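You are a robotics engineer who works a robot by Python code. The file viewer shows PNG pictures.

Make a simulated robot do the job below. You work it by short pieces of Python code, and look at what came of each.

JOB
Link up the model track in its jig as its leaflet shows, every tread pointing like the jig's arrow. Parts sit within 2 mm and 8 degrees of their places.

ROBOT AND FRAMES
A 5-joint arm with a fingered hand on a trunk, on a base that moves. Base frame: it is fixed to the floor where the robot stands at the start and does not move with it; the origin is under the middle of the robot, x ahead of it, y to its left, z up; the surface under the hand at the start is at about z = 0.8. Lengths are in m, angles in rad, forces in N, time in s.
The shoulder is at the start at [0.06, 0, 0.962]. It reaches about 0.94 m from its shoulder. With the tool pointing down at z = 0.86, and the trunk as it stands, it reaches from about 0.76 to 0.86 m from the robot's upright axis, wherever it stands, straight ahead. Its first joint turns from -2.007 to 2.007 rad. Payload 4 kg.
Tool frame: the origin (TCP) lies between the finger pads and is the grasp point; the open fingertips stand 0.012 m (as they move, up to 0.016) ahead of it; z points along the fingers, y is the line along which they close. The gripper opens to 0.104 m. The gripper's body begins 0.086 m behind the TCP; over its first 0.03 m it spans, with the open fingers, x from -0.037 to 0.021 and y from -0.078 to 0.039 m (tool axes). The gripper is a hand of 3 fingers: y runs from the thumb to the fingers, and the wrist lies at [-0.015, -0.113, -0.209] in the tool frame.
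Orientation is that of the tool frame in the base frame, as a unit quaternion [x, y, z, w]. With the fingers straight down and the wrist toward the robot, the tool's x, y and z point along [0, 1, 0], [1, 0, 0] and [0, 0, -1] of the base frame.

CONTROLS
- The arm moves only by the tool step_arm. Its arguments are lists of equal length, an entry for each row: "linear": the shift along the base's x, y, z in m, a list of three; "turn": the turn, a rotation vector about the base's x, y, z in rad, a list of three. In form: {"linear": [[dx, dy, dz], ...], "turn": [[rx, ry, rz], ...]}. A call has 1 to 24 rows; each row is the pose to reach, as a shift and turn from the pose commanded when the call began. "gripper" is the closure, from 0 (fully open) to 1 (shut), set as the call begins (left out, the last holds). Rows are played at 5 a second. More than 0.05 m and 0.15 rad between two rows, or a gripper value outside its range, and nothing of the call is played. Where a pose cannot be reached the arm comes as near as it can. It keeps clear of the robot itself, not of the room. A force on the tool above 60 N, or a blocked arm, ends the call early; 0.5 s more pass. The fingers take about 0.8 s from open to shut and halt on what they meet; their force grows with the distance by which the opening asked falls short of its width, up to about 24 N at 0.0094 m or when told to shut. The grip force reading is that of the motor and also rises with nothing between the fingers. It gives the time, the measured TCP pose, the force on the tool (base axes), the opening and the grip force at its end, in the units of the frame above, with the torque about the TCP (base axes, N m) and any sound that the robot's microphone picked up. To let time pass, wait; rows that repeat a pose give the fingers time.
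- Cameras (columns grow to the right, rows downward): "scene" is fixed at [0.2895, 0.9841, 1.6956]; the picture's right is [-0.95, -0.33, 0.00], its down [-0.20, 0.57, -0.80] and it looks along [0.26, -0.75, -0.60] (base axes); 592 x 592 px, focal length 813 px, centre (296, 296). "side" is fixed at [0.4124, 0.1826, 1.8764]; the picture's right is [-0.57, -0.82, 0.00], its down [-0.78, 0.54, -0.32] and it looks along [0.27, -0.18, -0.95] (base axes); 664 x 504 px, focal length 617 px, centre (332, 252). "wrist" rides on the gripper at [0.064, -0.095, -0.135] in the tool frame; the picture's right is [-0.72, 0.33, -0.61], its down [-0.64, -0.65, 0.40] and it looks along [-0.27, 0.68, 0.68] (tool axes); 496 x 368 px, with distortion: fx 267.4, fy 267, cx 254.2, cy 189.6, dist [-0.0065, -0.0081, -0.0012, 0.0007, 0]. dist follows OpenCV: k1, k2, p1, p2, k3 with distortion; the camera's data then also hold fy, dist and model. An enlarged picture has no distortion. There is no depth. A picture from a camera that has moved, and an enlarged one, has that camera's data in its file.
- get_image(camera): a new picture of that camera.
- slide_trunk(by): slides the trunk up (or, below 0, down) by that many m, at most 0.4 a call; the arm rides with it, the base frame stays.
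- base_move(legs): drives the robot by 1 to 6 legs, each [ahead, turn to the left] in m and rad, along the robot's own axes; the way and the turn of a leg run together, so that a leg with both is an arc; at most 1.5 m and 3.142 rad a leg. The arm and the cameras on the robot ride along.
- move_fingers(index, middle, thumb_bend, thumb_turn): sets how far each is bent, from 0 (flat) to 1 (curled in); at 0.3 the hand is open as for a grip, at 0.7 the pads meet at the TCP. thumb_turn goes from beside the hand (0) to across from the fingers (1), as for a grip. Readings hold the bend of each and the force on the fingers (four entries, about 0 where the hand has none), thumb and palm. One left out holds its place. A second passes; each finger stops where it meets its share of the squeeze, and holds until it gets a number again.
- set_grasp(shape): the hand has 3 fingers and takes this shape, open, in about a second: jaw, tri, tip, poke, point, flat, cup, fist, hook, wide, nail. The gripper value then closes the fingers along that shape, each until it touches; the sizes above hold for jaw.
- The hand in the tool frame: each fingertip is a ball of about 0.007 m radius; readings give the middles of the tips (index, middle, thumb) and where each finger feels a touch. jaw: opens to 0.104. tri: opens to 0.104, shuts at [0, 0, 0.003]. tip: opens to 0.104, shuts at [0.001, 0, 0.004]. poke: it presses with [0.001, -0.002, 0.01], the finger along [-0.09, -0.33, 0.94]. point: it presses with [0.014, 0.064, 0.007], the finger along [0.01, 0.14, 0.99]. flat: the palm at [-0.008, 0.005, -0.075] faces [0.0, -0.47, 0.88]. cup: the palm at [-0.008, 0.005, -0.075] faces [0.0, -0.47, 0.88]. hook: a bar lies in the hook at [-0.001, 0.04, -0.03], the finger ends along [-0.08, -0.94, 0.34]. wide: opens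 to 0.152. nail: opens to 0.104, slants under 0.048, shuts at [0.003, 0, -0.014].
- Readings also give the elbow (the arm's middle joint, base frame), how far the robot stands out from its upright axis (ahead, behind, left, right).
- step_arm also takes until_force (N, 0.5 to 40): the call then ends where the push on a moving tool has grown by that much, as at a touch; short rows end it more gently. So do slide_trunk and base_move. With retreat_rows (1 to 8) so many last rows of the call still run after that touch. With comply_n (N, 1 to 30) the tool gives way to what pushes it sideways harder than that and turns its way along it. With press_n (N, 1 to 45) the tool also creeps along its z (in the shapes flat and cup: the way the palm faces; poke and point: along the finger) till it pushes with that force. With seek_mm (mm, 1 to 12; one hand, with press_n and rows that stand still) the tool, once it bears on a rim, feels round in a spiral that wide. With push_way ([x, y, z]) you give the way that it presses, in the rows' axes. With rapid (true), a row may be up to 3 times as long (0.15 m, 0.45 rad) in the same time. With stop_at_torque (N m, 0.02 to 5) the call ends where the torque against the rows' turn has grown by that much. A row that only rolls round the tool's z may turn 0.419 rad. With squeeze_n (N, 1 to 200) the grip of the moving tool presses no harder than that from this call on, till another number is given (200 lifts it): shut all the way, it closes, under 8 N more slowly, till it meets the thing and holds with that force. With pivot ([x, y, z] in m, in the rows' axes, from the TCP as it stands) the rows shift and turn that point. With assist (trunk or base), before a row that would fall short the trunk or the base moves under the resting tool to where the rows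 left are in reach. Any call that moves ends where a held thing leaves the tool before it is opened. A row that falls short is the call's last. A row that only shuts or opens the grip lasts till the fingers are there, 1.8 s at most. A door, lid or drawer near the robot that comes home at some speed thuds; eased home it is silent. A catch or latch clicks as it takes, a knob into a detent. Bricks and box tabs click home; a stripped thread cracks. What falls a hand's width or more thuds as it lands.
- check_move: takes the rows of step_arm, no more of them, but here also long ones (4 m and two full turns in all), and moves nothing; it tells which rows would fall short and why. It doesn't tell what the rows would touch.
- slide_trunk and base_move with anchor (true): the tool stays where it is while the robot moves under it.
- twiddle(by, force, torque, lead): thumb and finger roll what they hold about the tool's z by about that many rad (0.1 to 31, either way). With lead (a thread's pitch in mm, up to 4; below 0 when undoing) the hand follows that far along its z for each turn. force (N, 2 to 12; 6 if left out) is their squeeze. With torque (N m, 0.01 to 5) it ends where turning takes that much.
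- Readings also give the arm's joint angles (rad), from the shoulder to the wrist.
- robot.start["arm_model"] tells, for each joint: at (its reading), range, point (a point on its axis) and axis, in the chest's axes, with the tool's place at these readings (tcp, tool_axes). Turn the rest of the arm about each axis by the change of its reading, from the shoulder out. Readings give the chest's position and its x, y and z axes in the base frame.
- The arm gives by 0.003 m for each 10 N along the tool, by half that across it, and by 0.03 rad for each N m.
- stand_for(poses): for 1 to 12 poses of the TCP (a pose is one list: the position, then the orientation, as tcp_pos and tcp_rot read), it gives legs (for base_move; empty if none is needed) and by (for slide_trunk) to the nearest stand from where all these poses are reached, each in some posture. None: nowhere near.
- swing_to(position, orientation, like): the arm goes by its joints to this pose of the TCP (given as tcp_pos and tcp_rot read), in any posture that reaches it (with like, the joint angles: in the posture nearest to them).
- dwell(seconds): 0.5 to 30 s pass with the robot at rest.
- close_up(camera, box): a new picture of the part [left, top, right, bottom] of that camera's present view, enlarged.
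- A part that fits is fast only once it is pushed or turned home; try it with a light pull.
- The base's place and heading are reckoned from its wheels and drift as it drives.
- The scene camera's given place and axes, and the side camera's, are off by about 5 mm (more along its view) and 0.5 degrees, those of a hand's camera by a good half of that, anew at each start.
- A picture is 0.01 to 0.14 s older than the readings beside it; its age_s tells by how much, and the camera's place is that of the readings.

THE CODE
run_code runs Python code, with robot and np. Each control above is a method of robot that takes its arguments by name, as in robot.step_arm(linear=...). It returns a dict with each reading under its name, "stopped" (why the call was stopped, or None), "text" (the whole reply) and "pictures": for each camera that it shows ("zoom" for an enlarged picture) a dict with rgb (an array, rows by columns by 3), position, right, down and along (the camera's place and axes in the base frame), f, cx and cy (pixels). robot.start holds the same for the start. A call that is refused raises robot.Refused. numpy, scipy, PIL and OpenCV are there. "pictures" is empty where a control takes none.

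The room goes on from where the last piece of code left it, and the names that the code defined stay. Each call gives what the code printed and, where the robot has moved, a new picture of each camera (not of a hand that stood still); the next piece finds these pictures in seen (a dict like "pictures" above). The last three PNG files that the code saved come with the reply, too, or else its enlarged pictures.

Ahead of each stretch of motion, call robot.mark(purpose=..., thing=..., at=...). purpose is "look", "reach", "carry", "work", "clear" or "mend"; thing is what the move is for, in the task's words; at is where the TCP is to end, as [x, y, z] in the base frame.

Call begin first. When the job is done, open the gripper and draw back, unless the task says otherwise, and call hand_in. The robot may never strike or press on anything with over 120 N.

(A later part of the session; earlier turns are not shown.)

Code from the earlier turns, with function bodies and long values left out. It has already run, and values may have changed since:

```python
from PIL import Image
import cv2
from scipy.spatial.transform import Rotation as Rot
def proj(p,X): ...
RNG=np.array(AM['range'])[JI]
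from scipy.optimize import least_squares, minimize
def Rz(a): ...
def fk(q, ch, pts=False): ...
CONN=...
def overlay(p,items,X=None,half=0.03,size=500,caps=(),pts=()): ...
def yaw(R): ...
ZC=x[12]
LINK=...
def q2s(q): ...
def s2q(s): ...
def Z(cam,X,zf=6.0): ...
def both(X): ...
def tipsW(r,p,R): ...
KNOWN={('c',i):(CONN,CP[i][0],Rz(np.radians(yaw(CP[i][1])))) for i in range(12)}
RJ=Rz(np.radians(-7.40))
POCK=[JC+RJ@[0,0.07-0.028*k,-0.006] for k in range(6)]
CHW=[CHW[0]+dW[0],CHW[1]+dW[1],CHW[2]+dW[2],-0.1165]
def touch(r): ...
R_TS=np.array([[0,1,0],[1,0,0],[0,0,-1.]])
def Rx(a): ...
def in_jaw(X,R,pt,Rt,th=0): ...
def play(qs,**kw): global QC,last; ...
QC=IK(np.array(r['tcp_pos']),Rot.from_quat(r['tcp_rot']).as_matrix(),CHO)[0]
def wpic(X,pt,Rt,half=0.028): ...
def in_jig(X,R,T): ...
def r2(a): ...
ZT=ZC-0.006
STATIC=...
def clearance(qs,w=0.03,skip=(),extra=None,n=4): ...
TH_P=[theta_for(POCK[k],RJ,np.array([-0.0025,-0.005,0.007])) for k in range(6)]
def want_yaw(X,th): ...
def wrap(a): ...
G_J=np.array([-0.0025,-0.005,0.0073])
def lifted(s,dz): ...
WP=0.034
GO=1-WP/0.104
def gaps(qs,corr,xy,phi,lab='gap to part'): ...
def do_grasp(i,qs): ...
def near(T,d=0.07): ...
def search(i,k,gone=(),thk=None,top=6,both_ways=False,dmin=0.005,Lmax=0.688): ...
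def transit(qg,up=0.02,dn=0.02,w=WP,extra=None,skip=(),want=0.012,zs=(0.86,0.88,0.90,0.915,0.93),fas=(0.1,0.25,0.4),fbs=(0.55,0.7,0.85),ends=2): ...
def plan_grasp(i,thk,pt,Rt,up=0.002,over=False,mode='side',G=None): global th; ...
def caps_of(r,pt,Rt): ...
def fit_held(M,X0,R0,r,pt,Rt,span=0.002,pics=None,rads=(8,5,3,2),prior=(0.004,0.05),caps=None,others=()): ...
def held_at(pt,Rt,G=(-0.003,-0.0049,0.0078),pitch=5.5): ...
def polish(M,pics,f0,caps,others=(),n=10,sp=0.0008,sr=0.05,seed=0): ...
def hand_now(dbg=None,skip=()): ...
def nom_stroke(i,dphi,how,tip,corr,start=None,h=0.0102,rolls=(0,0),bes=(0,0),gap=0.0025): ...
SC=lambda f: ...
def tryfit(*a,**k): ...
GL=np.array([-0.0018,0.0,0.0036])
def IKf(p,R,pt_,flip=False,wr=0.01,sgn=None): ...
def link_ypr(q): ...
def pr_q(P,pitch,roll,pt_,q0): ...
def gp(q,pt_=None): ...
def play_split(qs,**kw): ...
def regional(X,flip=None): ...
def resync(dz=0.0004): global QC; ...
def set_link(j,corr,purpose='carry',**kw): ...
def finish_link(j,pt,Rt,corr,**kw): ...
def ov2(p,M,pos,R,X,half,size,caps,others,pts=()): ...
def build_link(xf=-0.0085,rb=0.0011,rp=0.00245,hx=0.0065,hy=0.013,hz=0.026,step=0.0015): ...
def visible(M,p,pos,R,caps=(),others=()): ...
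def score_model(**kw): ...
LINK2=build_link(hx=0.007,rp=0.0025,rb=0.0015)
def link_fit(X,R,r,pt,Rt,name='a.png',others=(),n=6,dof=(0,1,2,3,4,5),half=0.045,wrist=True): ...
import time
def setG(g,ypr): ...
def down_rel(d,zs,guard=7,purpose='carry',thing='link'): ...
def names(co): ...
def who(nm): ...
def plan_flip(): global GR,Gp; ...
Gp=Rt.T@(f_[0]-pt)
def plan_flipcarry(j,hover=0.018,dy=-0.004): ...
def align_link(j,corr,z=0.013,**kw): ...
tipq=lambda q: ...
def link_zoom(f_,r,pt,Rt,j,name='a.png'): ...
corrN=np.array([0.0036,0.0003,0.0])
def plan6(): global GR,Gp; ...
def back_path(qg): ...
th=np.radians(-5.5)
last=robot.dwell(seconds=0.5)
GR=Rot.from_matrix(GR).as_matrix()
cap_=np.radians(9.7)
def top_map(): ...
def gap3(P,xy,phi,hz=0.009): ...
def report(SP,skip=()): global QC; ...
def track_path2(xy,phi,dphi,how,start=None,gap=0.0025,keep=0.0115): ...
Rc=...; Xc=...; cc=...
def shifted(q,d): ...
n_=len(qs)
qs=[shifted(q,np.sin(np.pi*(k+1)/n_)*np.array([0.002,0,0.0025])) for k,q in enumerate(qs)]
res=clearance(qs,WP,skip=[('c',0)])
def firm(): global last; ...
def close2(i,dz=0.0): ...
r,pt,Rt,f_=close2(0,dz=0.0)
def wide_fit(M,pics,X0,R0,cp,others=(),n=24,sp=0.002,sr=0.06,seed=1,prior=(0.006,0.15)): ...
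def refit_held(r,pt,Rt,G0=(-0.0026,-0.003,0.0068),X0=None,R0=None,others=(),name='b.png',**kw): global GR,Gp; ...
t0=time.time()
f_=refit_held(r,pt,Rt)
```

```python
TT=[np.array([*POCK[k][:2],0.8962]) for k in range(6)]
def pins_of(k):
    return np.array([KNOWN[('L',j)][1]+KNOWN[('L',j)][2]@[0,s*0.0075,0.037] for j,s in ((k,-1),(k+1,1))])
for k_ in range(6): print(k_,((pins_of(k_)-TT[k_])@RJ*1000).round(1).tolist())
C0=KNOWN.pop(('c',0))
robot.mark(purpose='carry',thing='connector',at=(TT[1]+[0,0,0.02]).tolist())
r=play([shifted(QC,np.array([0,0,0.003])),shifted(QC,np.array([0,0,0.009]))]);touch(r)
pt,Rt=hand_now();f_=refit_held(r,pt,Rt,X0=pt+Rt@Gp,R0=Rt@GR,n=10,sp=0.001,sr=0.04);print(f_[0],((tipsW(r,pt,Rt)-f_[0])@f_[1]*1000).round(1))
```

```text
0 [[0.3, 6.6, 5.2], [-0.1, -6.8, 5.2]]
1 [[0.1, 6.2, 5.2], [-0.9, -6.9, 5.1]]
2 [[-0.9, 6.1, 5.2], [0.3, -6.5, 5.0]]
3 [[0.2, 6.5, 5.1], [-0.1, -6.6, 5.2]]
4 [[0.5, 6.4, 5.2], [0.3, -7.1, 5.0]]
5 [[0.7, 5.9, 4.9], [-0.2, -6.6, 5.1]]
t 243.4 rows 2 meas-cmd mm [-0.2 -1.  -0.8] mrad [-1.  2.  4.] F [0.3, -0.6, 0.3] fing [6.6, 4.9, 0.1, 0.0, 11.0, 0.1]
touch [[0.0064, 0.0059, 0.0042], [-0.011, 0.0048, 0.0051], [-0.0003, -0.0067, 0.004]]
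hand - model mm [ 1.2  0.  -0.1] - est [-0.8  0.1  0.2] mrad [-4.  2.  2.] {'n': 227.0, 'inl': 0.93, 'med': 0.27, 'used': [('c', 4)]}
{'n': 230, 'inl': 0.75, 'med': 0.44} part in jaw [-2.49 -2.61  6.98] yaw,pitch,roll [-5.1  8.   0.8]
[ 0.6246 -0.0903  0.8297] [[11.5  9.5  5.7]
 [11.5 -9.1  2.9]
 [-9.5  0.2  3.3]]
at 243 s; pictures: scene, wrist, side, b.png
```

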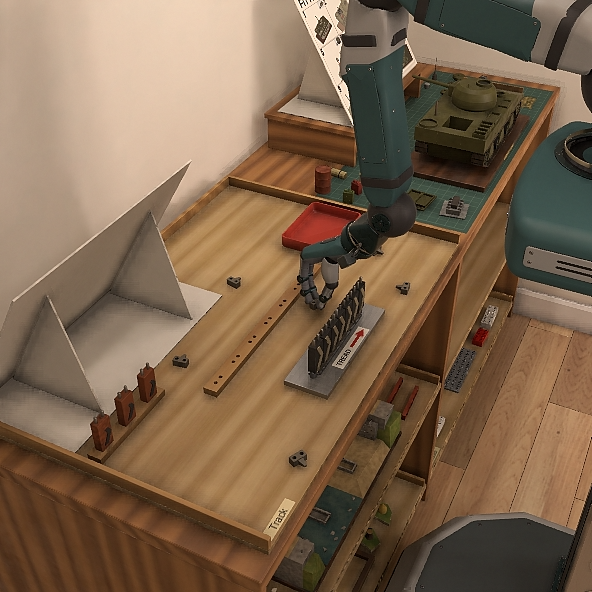

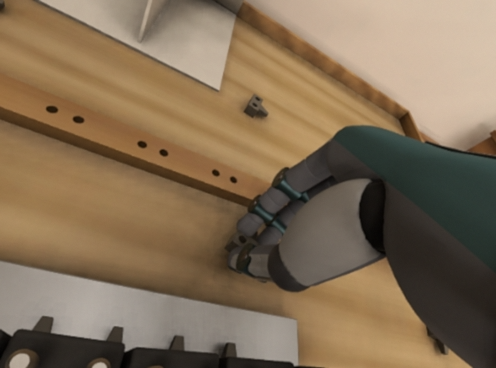

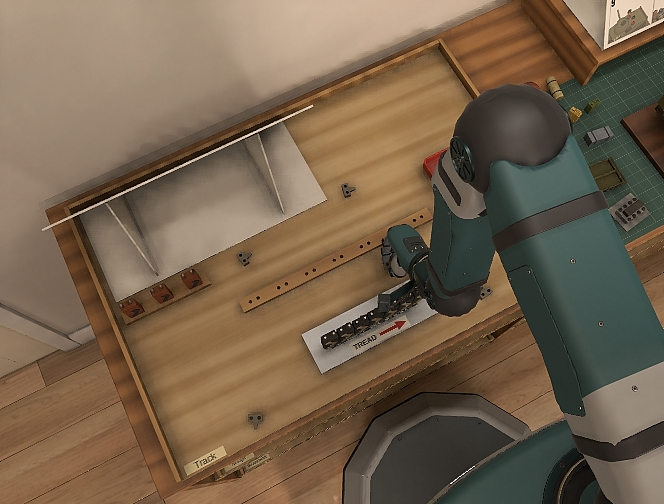

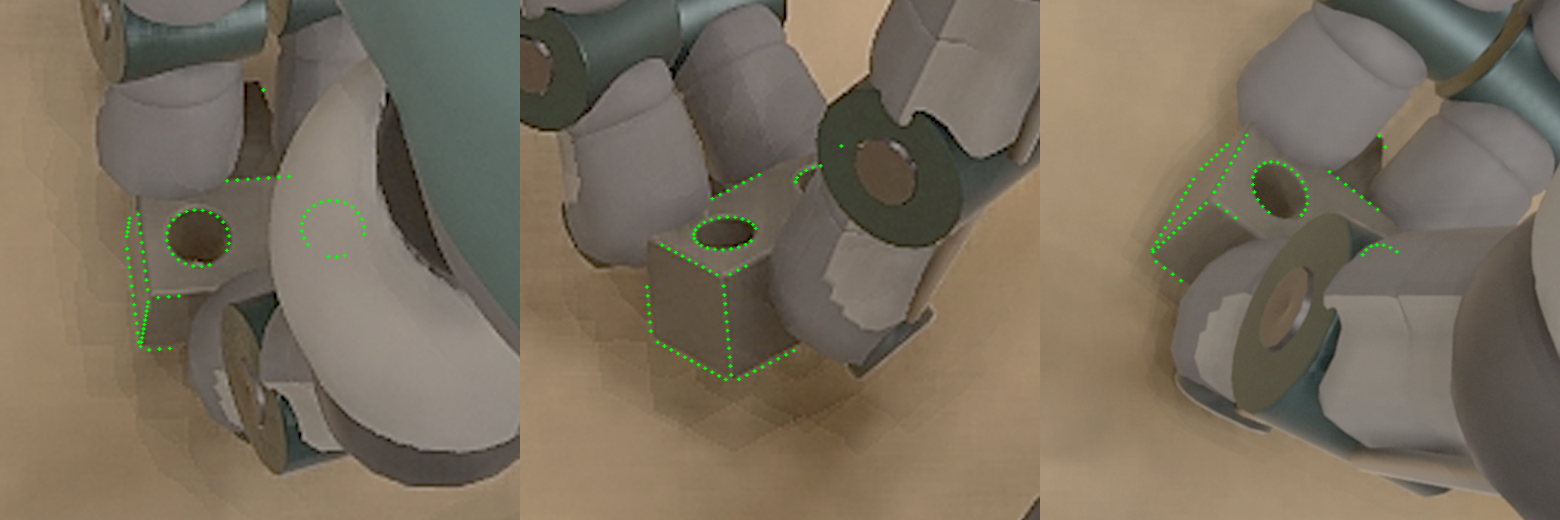

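```python
def top_target(k):
    P=pins_of(k);T=P.mean(0);T[2]=0.8962;d=P[0]-P[1];return T,Rz(np.arctan2(d[1],d[0])-np.pi/2)
def conn_q(T,Rtar,corr,q0_=None,wy=1.0,wt=1.0):
    # bring the middle of the connector's underside to its place
    u=np.array([0,0,-0.006]);tip=Gp+GR@u;goal=T+u-corr
    if q0_ is None: q0_=IKf(goal,Rtar@GR.T,tip)[0]
    def f(q):
        p,R=fk(q,CHW);return np.r_[p+R@tip-goal,0.01*Rot.from_matrix(R@GR@Rtar.T).as_rotvec()*[wt,wt,wy]]
    lo=RNG[:,0]+0.006;hi=RNG[:,1]-0.006;so=least_squares(f,np.clip(q0_,lo+1e-4,hi-1e-4),bounds=(lo,hi),xtol=1e-11,ftol=1e-13,gtol=1e-13);assert np.linalg.norm(so.fun[:3])<2e-4
    return so.x
def setC(g,ypr):
    global Gp,GR
    Gp=np.array(g)/1000;GR=R_TS@Rx(-th)@Rot.from_euler('ZYX',ypr,degrees=True).as_matrix()
setC((-2.65,-2.9,6.8),(-4.4,9.5,0))
for k_ in range(3):
    T,Rk=top_target(k_);q=conn_q(T+[0,0,0.016],Rk,corrN);print(k_,round(yaw(Rk)-yaw(RJ),1),link_ypr(q),q.round(2))
```

```text
0 -1.7 [0.6 0.7 2.3] [-0.28  1.12  2.45 -1.24  0.26]
1 -4.4 [-3.   0.4  1.5] [-0.2   1.13  2.47 -1.27  0.24]
2 5.7 [ 0.7 -0.6 -5.7] [-0.15  1.12  2.48 -1.27  0.07]
at 243 s; pictures: none, as the robot has not moved
```

```python
def top_target(k):
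    P=pins_of(k);T=P.mean(0);T[2]=0.8962;d=P[0]-P[1];y=np.arctan2(d[1],d[0])-np.pi/2;y0=np.radians(yaw(RJ));return T,Rz(y0+0.7*wrap(y-y0))
def conn_balls(): return [(Gp+GR@[0,s*0.006,0],0.0075) for s in (1,-1)]+[(Gp+GR@[0.013,0,0],0.005)]
def carry_top(k,corr,hover=0.0165,**kw):
    T,Rk=top_target(k);qh=conn_q(T+[0,0,hover],Rk,corr);print('ypr at place',link_ypr(qh),'target yaw',round(yaw(Rk)-yaw(RJ),1),qh.round(2));ex=conn_balls()
    qs=transit(qh,**dict(dict(up=0.02,dn=0.007,w=0.012,extra=ex,ends=3,want=0.009,zs=(0.90,0.915,0.926,0.935),fas=(0.05,0.15,0.3,0.45),fbs=(0.55,0.7,0.85)),**kw));res=clearance(qs,0.012,extra=ex,n=6)
    for q in qs: print(gp(q,Gp).round(3),q.round(2))
    return qs,res
qs,res=carry_top(0,corrN)
```

```text
ypr at place [0.8 0.6 2.1] target yaw -1.2 [-0.28  1.11  2.45 -1.24  0.26]
transit (0.915, 0.45, 0.85) mid clearance 10.4 rows 8
clearance [(('L', 1), 3.6, 8), (('L', 0), 4.0, 8), (('L', 2), 9.4, 6), (('L', 5), 11.9, 2), (('L', 4), 12.8, 2), (('L', 3), 14.8, 4)] of 8
[ 0.623 -0.09   0.847] [ 0.11  1.2   2.14 -0.87  0.27]
[ 0.619 -0.066  0.87 ] [ 0.06  1.14  2.22 -0.9   0.27]
[ 0.611 -0.033  0.897] [-0.02  1.07  2.31 -0.96  0.26]
[0.598 0.004 0.914] [-0.12  1.05  2.39 -1.05  0.26]
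[0.584 0.034 0.917] [-0.19  1.06  2.43 -1.14  0.26]
[0.574 0.051 0.918] [-0.24  1.08  2.45 -1.19  0.26]
[0.568 0.062 0.919] [-0.28  1.09  2.46 -1.23  0.26]
[0.567 0.063 0.913] [-0.28  1.11  2.45 -1.24  0.26]
at 243 s; pictures: none, as the robot has not moved
```

```python
def see_top(r,k,name='a.png',n=12,sp=0.001,hand=None):
    pt,Rt=hand or hand_now();oth=[(LINK2 if o[0] is LINK else o[0],o[1],o[2]) for o in near(TT[k],0.06)]
    f_=refit_held(r,pt,Rt,X0=pt+Rt@Gp,R0=Rt@GR,others=oth,n=n,sp=sp,sr=0.04,name=None or name)
    P=pins_of(k);B=np.array([f_[0]+f_[1]@[0,s*0.0065,-0.006] for s in (1,-1)]);D=(B-P)@RJ*1000
    print('  hole mouths from pin tips (x,y,z mm)',D.round(1).tolist(),'ypr',Rot.from_matrix(RJ.T@f_[1]).as_euler('ZYX',degrees=True).round(1))
    pics=both(f_[0])+[wpic(f_[0],pt,Rt)];cp=caps_of(r,pt,Rt);al=[KNOWN[('L',j)][1]+KNOWN[('L',j)][2]@[0,s*0.0075,0.037] for j in range(max(k-1,0),min(k+3,7)) for s in (1,-1)]
    ring=[h+0.0015*np.array([np.cos(a),np.sin(a),0]) for h in al for a in np.linspace(0,2*np.pi,9)]
    Image.fromarray(np.hstack([ov2(p,CONN,f_[0],f_[1],f_[0]-[0,0,0.004],0.026,640,cp,oth,pts=ring) for p in pics])).save(name);return pt,Rt,f_,D
robot.mark(purpose='carry',thing='connector',at=fk(qs[-1],CHW)[0].tolist())
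r=play(qs);touch(r);pt,Rt,f_,D=see_top(r,0)
```

```text
t 245.4 rows 8 meas-cmd mm [ 0.7 -0.6 -2.1] mrad [ 0.  2. -4.] F [-0.1, 0.5, -0.1] fing [6.3, 4.9, 0.1, 0.0, 10.5, 0.0]
touch [[0.0063, 0.0064, 0.0046], [-0.0111, 0.0051, 0.0039], [-0.0001, -0.0065, 0.004]]
hand - model mm [ 4.3 -0.4 -1.5] - est [ 0.8 -0.3  0.6] mrad [-3.  2. -4.] {'n': 2248.0, 'inl': 0.81, 'med': 0.35, 'used': [('L', 0), ('L', 4), ('c', 5), ('j', 0.05), ('p', 2)]}
{'n': 270, 'inl': 0.81, 'med': 0.32} part in jaw [-2.03 -3.36  5.58] yaw,pitch,roll [-4.4  7.3  1. ]
  hole mouths from pin tips (x,y,z mm) [[0.0, -0.5, 5.4], [0.5, -0.0, 4.8]] ypr [ 0.5 -1.5  2.8]
at 245 s; pictures: scene, wrist, side, a.png
```

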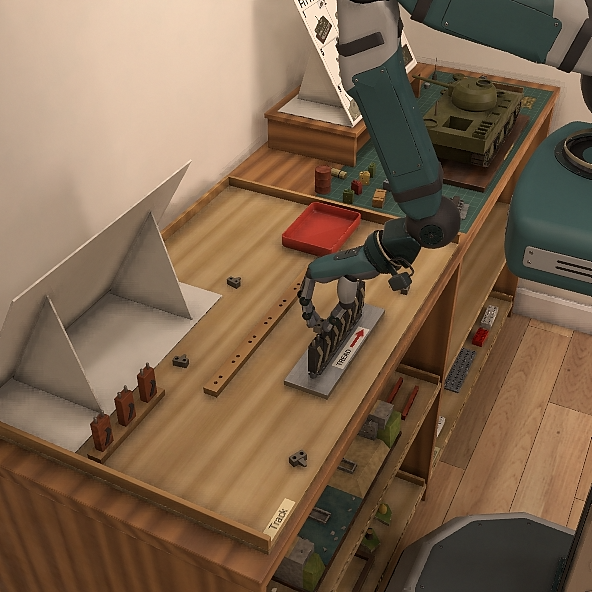

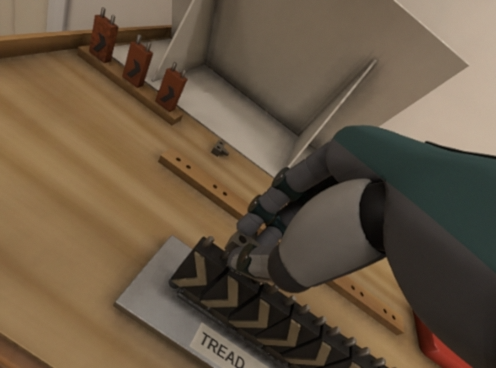

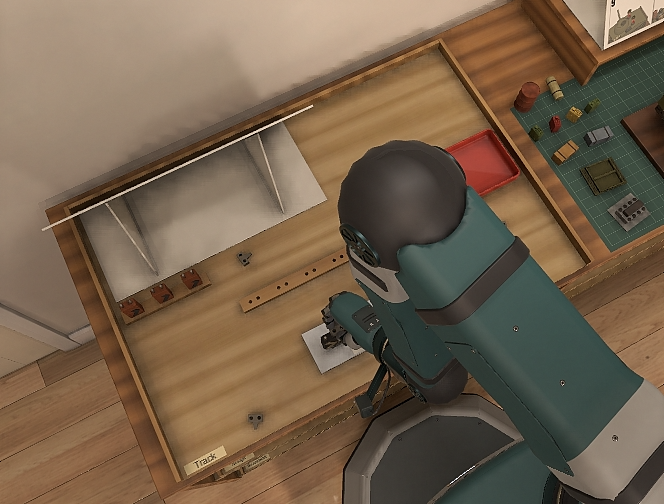

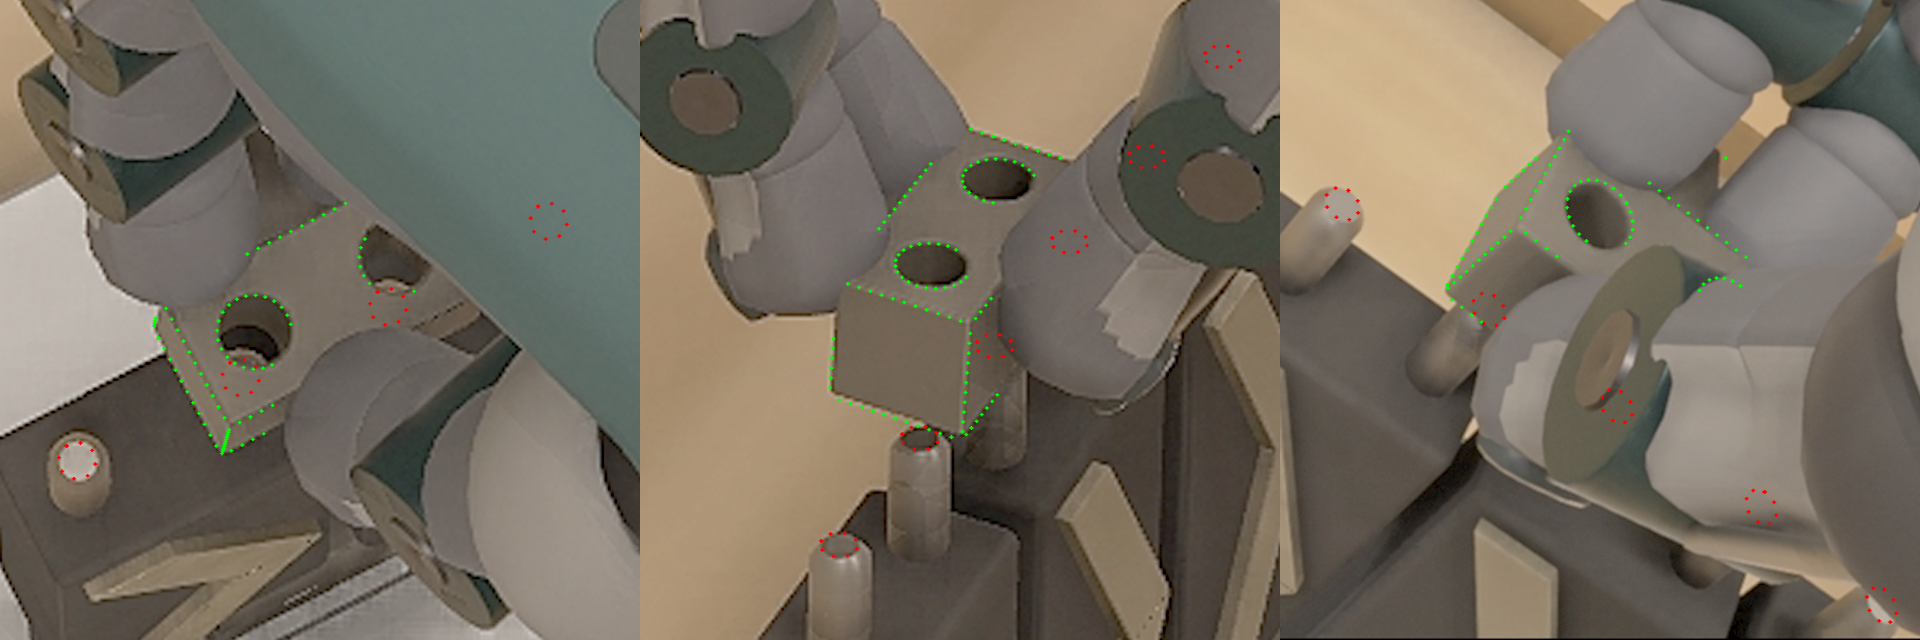

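```python
def approach_top(k,corr,z=0.0122,**kw):
    T,Rk=top_target(k);q1=conn_q(T+[0,0,z],Rk,corr,QC,**kw);print('ypr',link_ypr(q1),'dq',((q1-QC)*1000).round(0))
    r=play([(QC+q1)/2,q1]);return (r,*see_top(r,k))
r,pt,Rt,f_,D=approach_top(0,np.array([0.0041,-0.0002,-0.0004]))
```

```text
ypr [0.9 0.7 2.2] dq [ -0. -13. -16.  71.  -3.]
t 246.3 rows 2 meas-cmd mm [ 0.9 -1.6 -0.7] mrad [ 0. -2. -3.] F [-0.5, 0.3, 1.0] fing [6.2, 4.9, 0.0, 0.1, 10.5, 0.0]
hand - model mm [ 4.4  0.1 -0.4] - est [0.3 0.5 0.1] mrad [-3. -1. -2.] {'n': 2214.0, 'inl': 0.82, 'med': 0.36, 'used': [('L', 0), ('L', 4), ('c', 5), ('j', 0.05), ('p', 2)]}
{'n': 261, 'inl': 0.9, 'med': 0.29} part in jaw [-2.17 -3.3   6.25] yaw,pitch,roll [-4.4  7.3  1.3]
  hole mouths from pin tips (x,y,z mm) [[0.2, 0.1, 0.6], [0.7, 0.6, 0.1]] ypr [0.8 0.6 2.4]
at 246 s; pictures: scene, wrist, side, a.png
```

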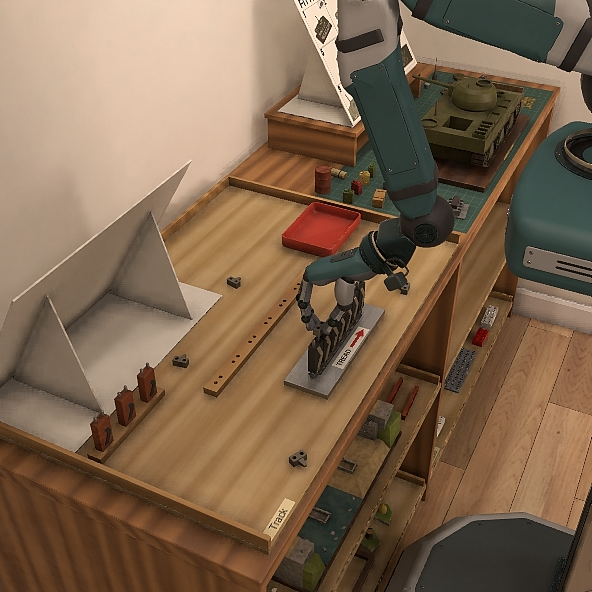

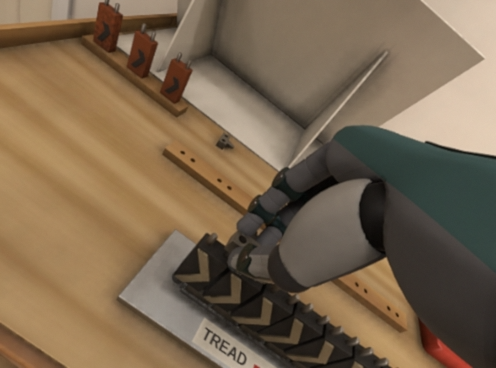

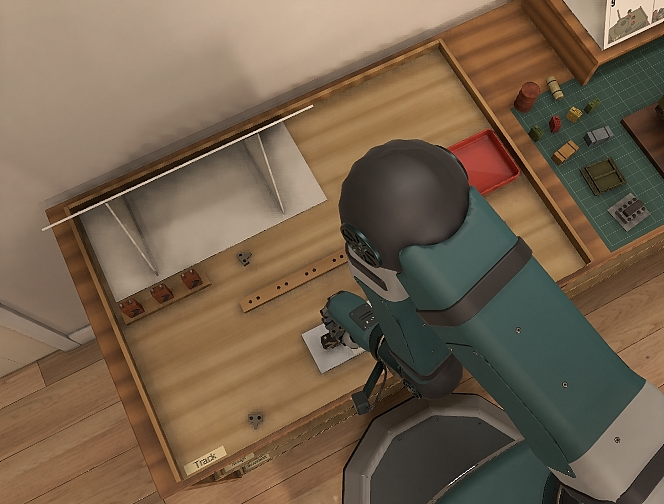

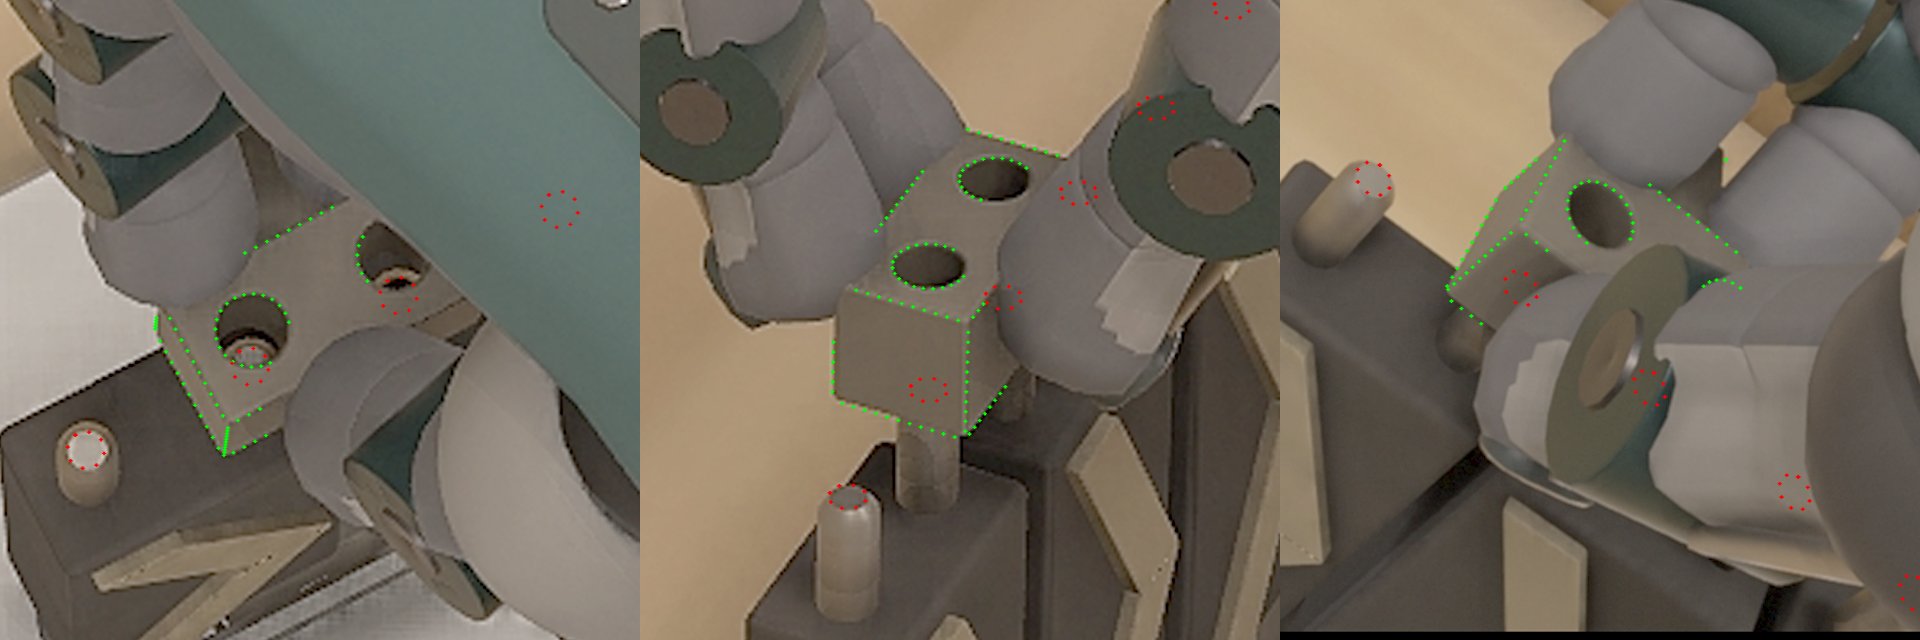

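```python
def down_top(d,dz,guard=4):
    zs=np.r_[-0.0015,-0.0035,np.linspace(-0.0035,-dz,4)[1:]];qs=[shifted(QC,RJ@np.array([d[0],d[1],0])+[0,0,z]) for z in zs]
    r=play(qs,until_force=guard);touch(r)
    if r['stopped']: resync()
    return r
r=down_top((-0.0001,-0.0001),0.0108);pt,Rt,f_,D=see_top(r,0)
```

```text
t 247.6 rows 5 meas-cmd mm [ 0.   0.2 -0.2] mrad [ 0. -2. -3.] F [-0.8, -0.3, -0.1] fing [5.8, 6.1, 0.0, 0.0, 10.4, 0.0]
touch [[0.0049, 0.0066, 0.0041], [-0.0096, 0.0051, 0.0035], [-0.0002, -0.0067, 0.0039]]
hand - model mm [ 3.7  0.3 -0.3] - est [ 0.2 -0.5 -0. ] mrad [ 1.  2. -3.] {'n': 2013.0, 'inl': 0.78, 'med': 0.37, 'used': [('L', 0), ('L', 4), ('c', 5), ('j', 0.05), ('p', 2)]}
{'n': 297, 'inl': 0.85, 'med': 0.28} part in jaw [-2.34 -3.42  5.76] yaw,pitch,roll [-1.7  7.2  1.3]
  hole mouths from pin tips (x,y,z mm) [[-1.2, -0.1, -9.6], [-0.0, 0.3, -10.1]] ypr [3.5 0.7 2.3]
at 248 s; pictures: scene, wrist, side, a.png
```

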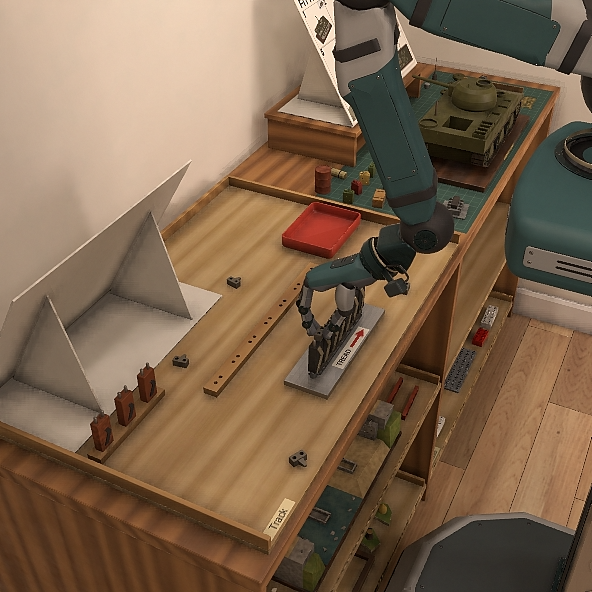

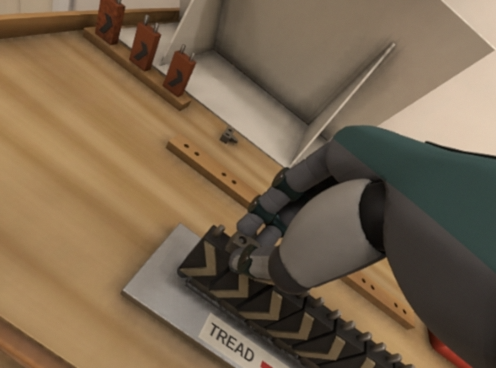

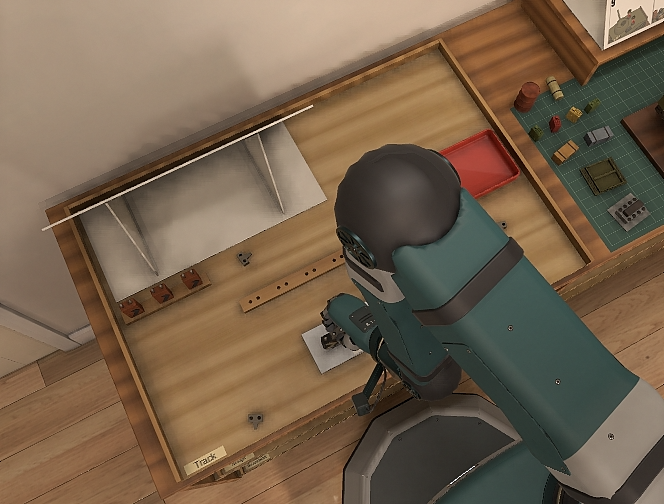

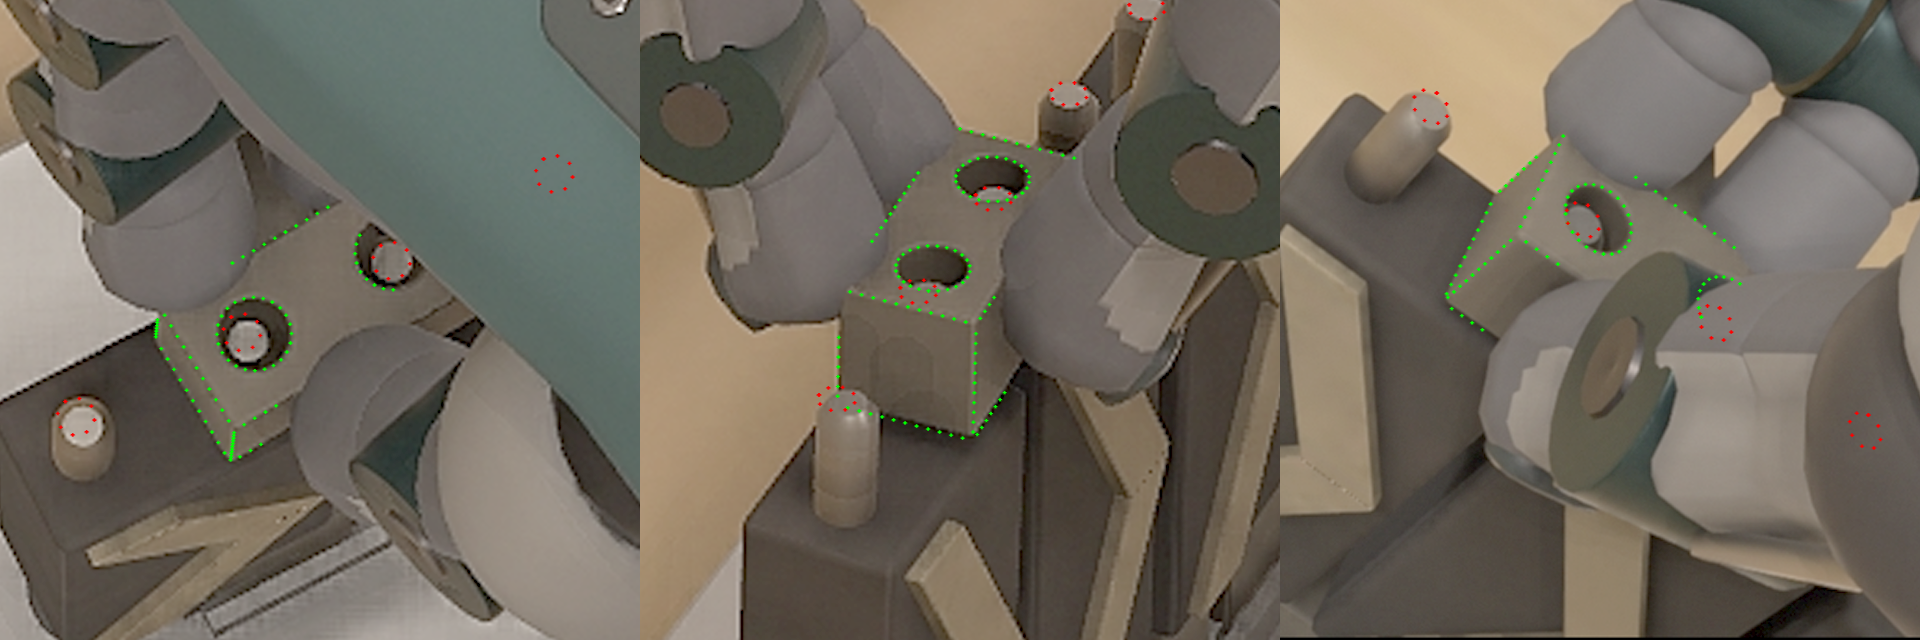

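```python
def release_top(k):
    robot.mark(purpose='clear',thing='connector',at=(np.array(last['tcp_pos'])+[0,0,0.015]).tolist())
    r=play([QC.copy()],gripper=GO);touch(r);pt,Rt=hand_now();T=TT[k]
    pics=both(T)+[wpic(T,pt,Rt)];cp=caps_of(r,pt,Rt);oth=[(LINK2 if o[0] is LINK else o[0],o[1],o[2]) for o in near(T,0.06)]
    f_=wide_fit(CONN,pics,T,RJ,cp,oth,n=6,sp=0.0006,sr=0.03);print(f_[2],end=' ');in_jig(f_[0],f_[1],T);KNOWN[('t',k)]=(CONN,f_[0],f_[1])
    Image.fromarray(np.hstack([ov2(p,CONN,f_[0],f_[1],f_[0],0.03,560,cp,oth) for p in pics])).save('a.png');return r,pt,Rt
r,pt,Rt=release_top(0)
search(5,1,top=4);search(5,2,top=4)
```

```text
t 248.9 rows 1 meas-cmd mm [ 0.2  0.3 -0. ] mrad [-1. -4. -1.] F [0.3, -0.7, 0.2] fing [0.0, 0.0, 0.1, 0.1, 0.0, 0.0]
hand - model mm [ 3.8  0.9 -0.2] - est [ 0.1  0.  -0. ] mrad [-5. -1. -3.] {'n': 2058.0, 'inl': 0.76, 'med': 0.39, 'used': [('L', 0), ('L', 4), ('c', 5), ('j', 0.05), ('p', 2)]}
{'n': 539, 'inl': 0.81, 'med': 0.36} off target (jig axes) mm [ 0.02 -0.2  -0.17] ypr [ 1.2 -0.3  0.2]
conn 5 gone () turn 87
   0.071 [('front', 't', 87)] 11.2 self0 0.581 [0.812 0.09 ]
   0.077 [('horn', 'i', 87)] 7.0 hand0 0.571 [0.801 0.136]
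   0.091 [('horn', 't', 87)] 20.9 self0 0.606 [0.801 0.136]
   0.109 [('back', 't', 87)] 9.9 grasp 0.59 [0.763 0.138]
conn 5 gone () turn 92
   0.076 [('front', 't', 92)] 11.0 self0 0.583 [0.814 0.09 ]
   0.079 [('horn', 'i', 92)] 7.0 hand0 0.573 [0.801 0.138]
   0.094 [('horn', 't', 92)] 20.9 self0 0.607 [0.801 0.138]
   0.111 [('back', 't', 92)] 7.7 hand0 0.59 [0.762 0.138]
at 249 s; pictures: scene, wrist, side, a.png
```

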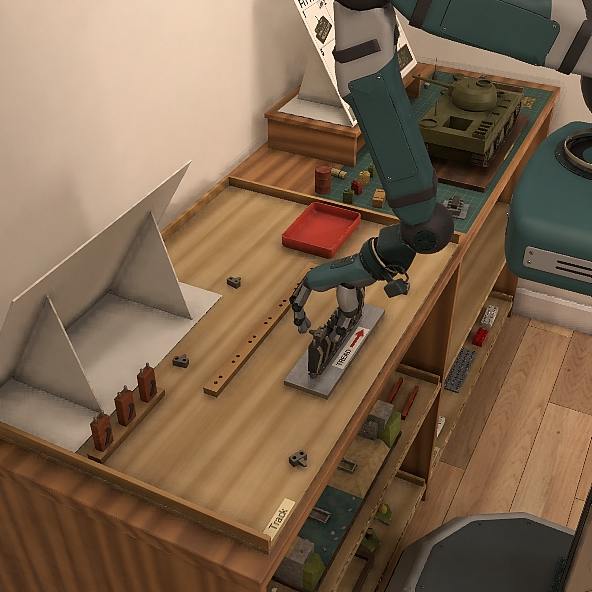

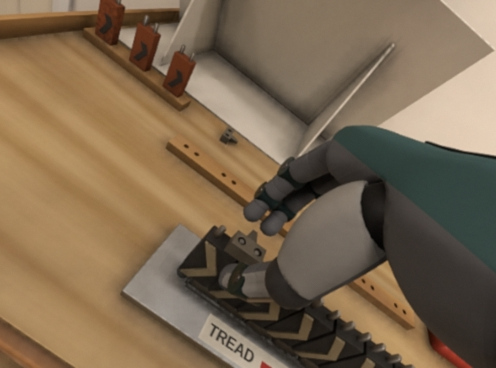

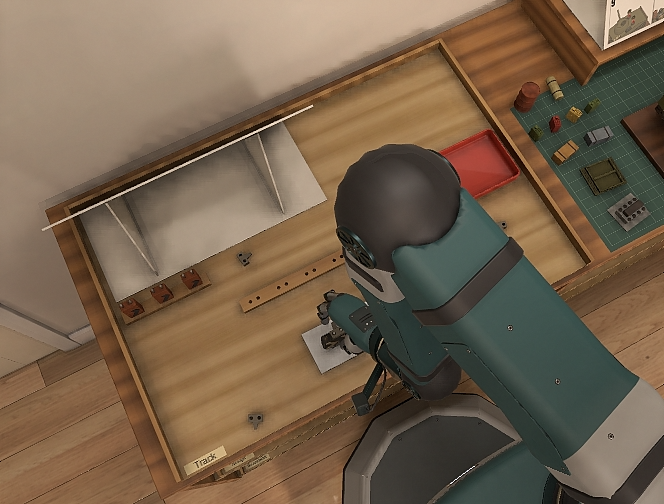

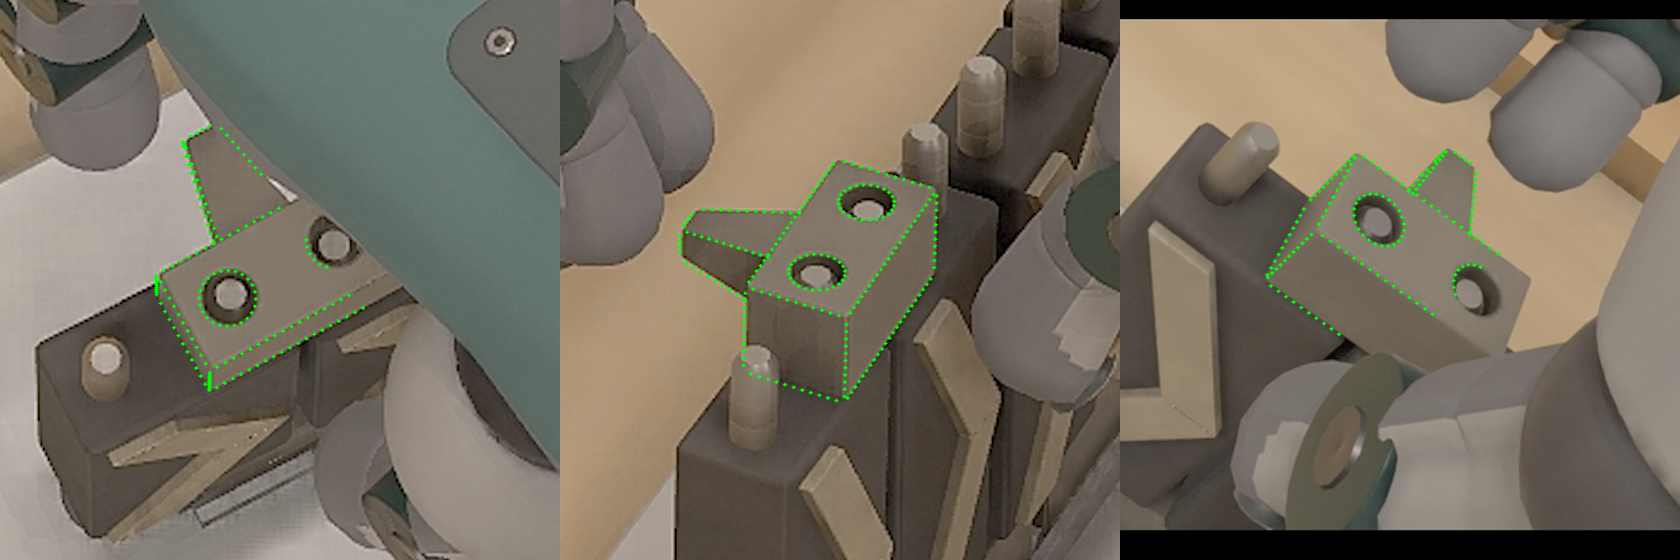

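```python
def peek(X,half=0.07,name='a.png',marks=()):
    out=[]
    for cam in ('side','scene'):
        p=Z(cam,X) if half<0.06 else zoom_big(cam,X,half)
        out.append(p)
    return out
```

```text
at 249 s; pictures: none, as the robot has not moved
```

```python
def onz(p,u,v,z):
    d=p['along']+p['right']*(u-p['cx'])/p['f']+p['down']*(v-p['cy'])/p['f'];o=p['position'];return o+d*(z-o[2])/d[2]
def plan_view(X,half=0.08,cam='side',z=ZT,size=900,zf=3.0):
    p=Z(cam,np.array([X[0],X[1],z]),zf);g=np.linspace(half,-half,size);gx,gy=np.meshgrid(g,g,indexing='ij')
    uv=proj(p,np.c_[X[0]+gx.ravel(),X[1]+gy.ravel(),np.full(size*size,z)]).reshape(size,size,2).astype(np.float32)
    im=cv2.remap(p['rgb'],uv[...,0],uv[...,1],cv2.INTER_CUBIC);im=np.clip(255*(im/255.)**0.7,0,255).astype(np.uint8);k=size/(2*half)
    for v in np.arange(-1,1.2,0.02):
        y=int((X[0]+half-v)*k);x=int((X[1]+half-v)*k)
        if 0<=y<size: cv2.line(im,(0,y),(14,y),(255,0,0),1);cv2.putText(im,'%.2f'%v,(16,y+4),0,0.45,(255,0,0),1)
        if 0<=x<size: cv2.line(im,(x,0),(x,14),(255,0,0),1);cv2.putText(im,'%.2f'%v,(x-16,28),0,0.45,(255,0,0),1)
    return im
Image.fromarray(np.hstack([plan_view(KNOWN[('c',5)][1],cam=c) for c in ('side','scene')])).save('a.png')
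Image.fromarray(Z('scene',np.array([0.815,0.07,ZT]))['rgb']).resize((1000,1000)).save('b.png')
```

```text
at 249 s; pictures: a.png, b.png
```

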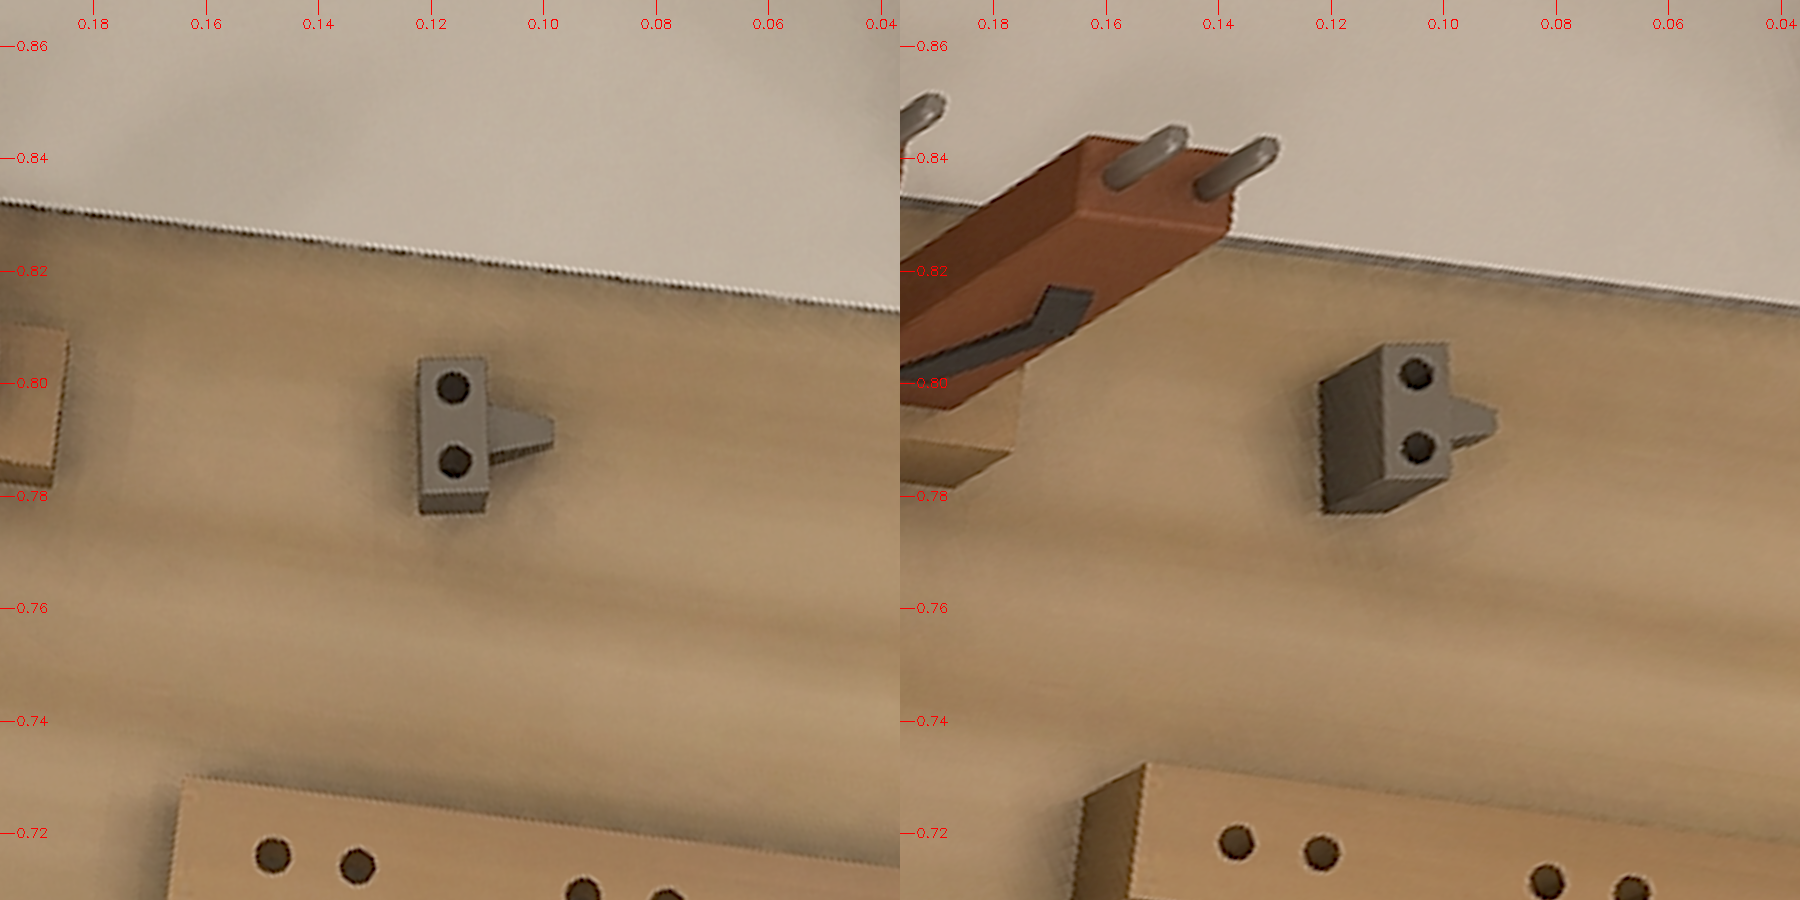

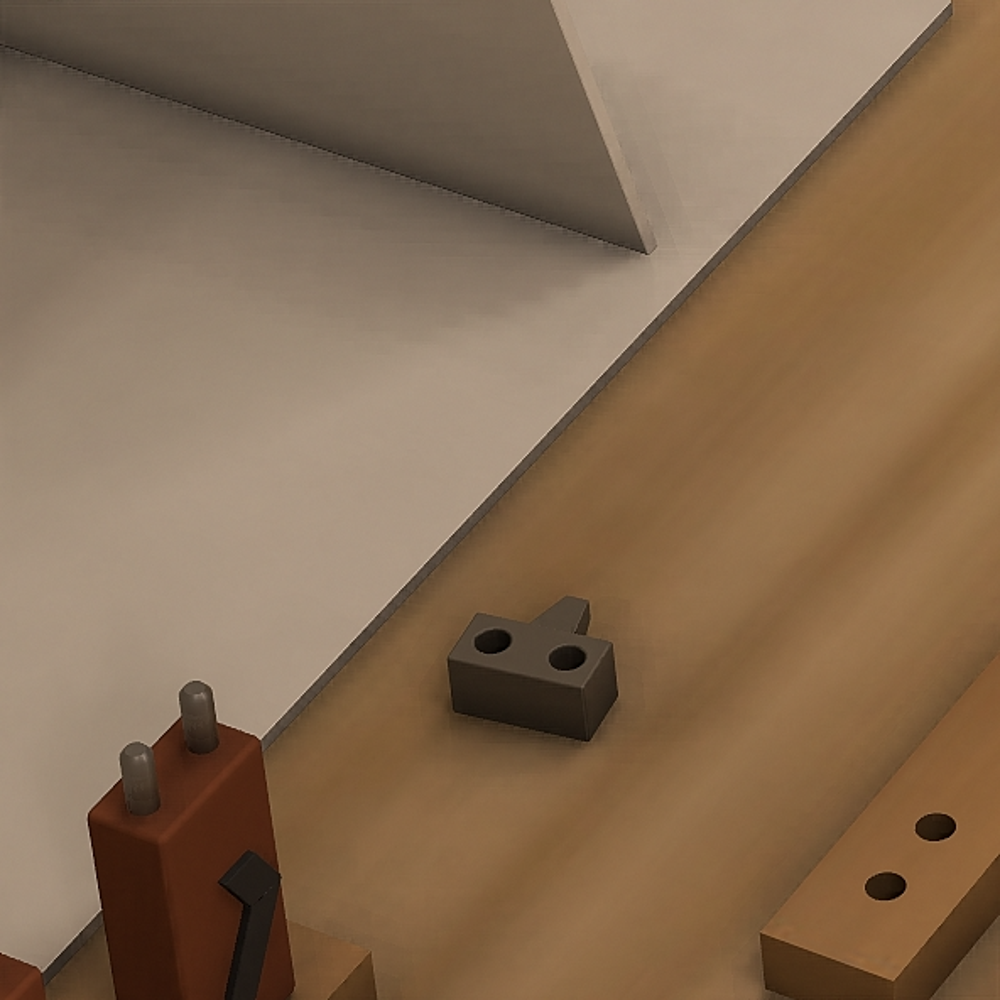

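```python
STATIC['sheet']=(np.array([0.822,0.117,ZT+0.001])+RJ@[0.08,0.02,0],RJ,np.array([0.08,0.215,0.001]))
c5=regional(KNOWN[('c',5)][1],flip=False)[:3];print(c5*1000)
SP=nom_stroke(5,np.radians(92),'back','i',c5,rolls=(-5,-13),bes=(0,10),h=0.0108);report(SP)
e_=SP['end'];print([round(np.degrees(wrap(want_yaw(np.r_[e_,ZC],min(TH_P[k_],cap_))-SP['phi']))) for k_ in range(3)])
SP=nom_stroke(5,np.radians(52),'back','i',c5,rolls=(-5,-9.5),bes=(0,5),h=0.0108);report(SP)
qh=s2q(lifted(q2s(SP['qs'][0]),0.014));ap=transit(qh,up=0.02,dn=0.012,ends=3,want=0.009,zs=(0.88,0.90,0.92,0.93));res=clearance(ap,WP,n=6)
for q in ap: print(gp(q).round(3),q.round(2))
```

```text
[ 3.651   0.1663 -0.6512]
len 65.3 turn 88.2 +- 16.1 ends [0.7624 0.1443] ball in part [13.   9.9] +- [9.8 3.4]
   t [26.5, 25.4, 24.2, 22.9, 21.9, 20.8, 20.1, 19.4, 19.0, 18.3, 17.7, 16.7, 15.7, 14.7, 14.1, 13.6, 13.5, 13.6, 14.1, 14.7]
   m [11.6, 10.6, 9.9, 9.4, 8.7, 8.2, 7.5, 7.0, 6.4, 5.9, 5.3, 4.9, 4.4, 4.0, 3.5, 3.0, 2.4, 1.9, 1.4, 1.0]
   turn [1, 6, 11, 16, 21, 25, 30, 35, 40, 44, 49, 54, 59, 63, 68, 73, 78, 82, 87, 92]
clearance [('red', 3.5, 10), ('table', 4.2, 2), ('sheet', 11.6, 2), ('rack', 11.6, 10), ('sup00', 71.2, 1)] of 10
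[2, 2, 7]
len 37.9 turn 51.4 +- 7.3 ends [0.7793 0.1375] ball in part [13.  10.6] +- [4.5 2. ]
   t [26.6, 25.5, 24.3, 23.0, 22.0, 20.9, 20.2, 19.4, 19.0, 18.4, 17.8, 16.8]
   m [11.7, 10.6, 10.0, 9.5, 8.8, 8.3, 7.6, 7.1, 6.5, 6.0, 5.4, 4.9]
   turn [1, 6, 11, 15, 20, 24, 29, 33, 38, 43, 47, 52]
clearance [('table', 4.2, 2), ('sheet', 11.6, 2), ('red', 22.6, 6), ('rack', 23.6, 1), ('sup00', 71.1, 1)] of 6
transit (0.88, 0.1, 0.55) mid clearance 30.3 rows 9
clearance [(('t', 0), 0.8, 3), (('L', 0), 2.2, 2), (('L', 1), 3.9, 2), (('c', 5), 6.2, 9), ('table', 18.2, 9), (('L', 2), 21.8, 1)] of 9
[0.57  0.063 0.917] [-0.28  1.08  2.44 -1.16  0.25]
[0.6   0.067 0.913] [-0.28  1.05  2.36 -1.03  0.19]
[0.642 0.071 0.904] [-0.28  1.05  2.22 -0.87  0.11]
[0.683 0.076 0.893] [-0.28  1.08  2.07 -0.72  0.03]
[0.722 0.081 0.877] [-0.29  1.14  1.91 -0.58 -0.04]
[0.75  0.084 0.864] [-0.29  1.19  1.78 -0.49 -0.1 ]
[0.767 0.086 0.856] [-0.29  1.22  1.69 -0.43 -0.13]
[0.775 0.087 0.848] [-0.29  1.25  1.64 -0.4  -0.14]
[0.775 0.087 0.841] [-0.29  1.27  1.63 -0.41 -0.14]
at 249 s; pictures: none, as the robot has not moved
```

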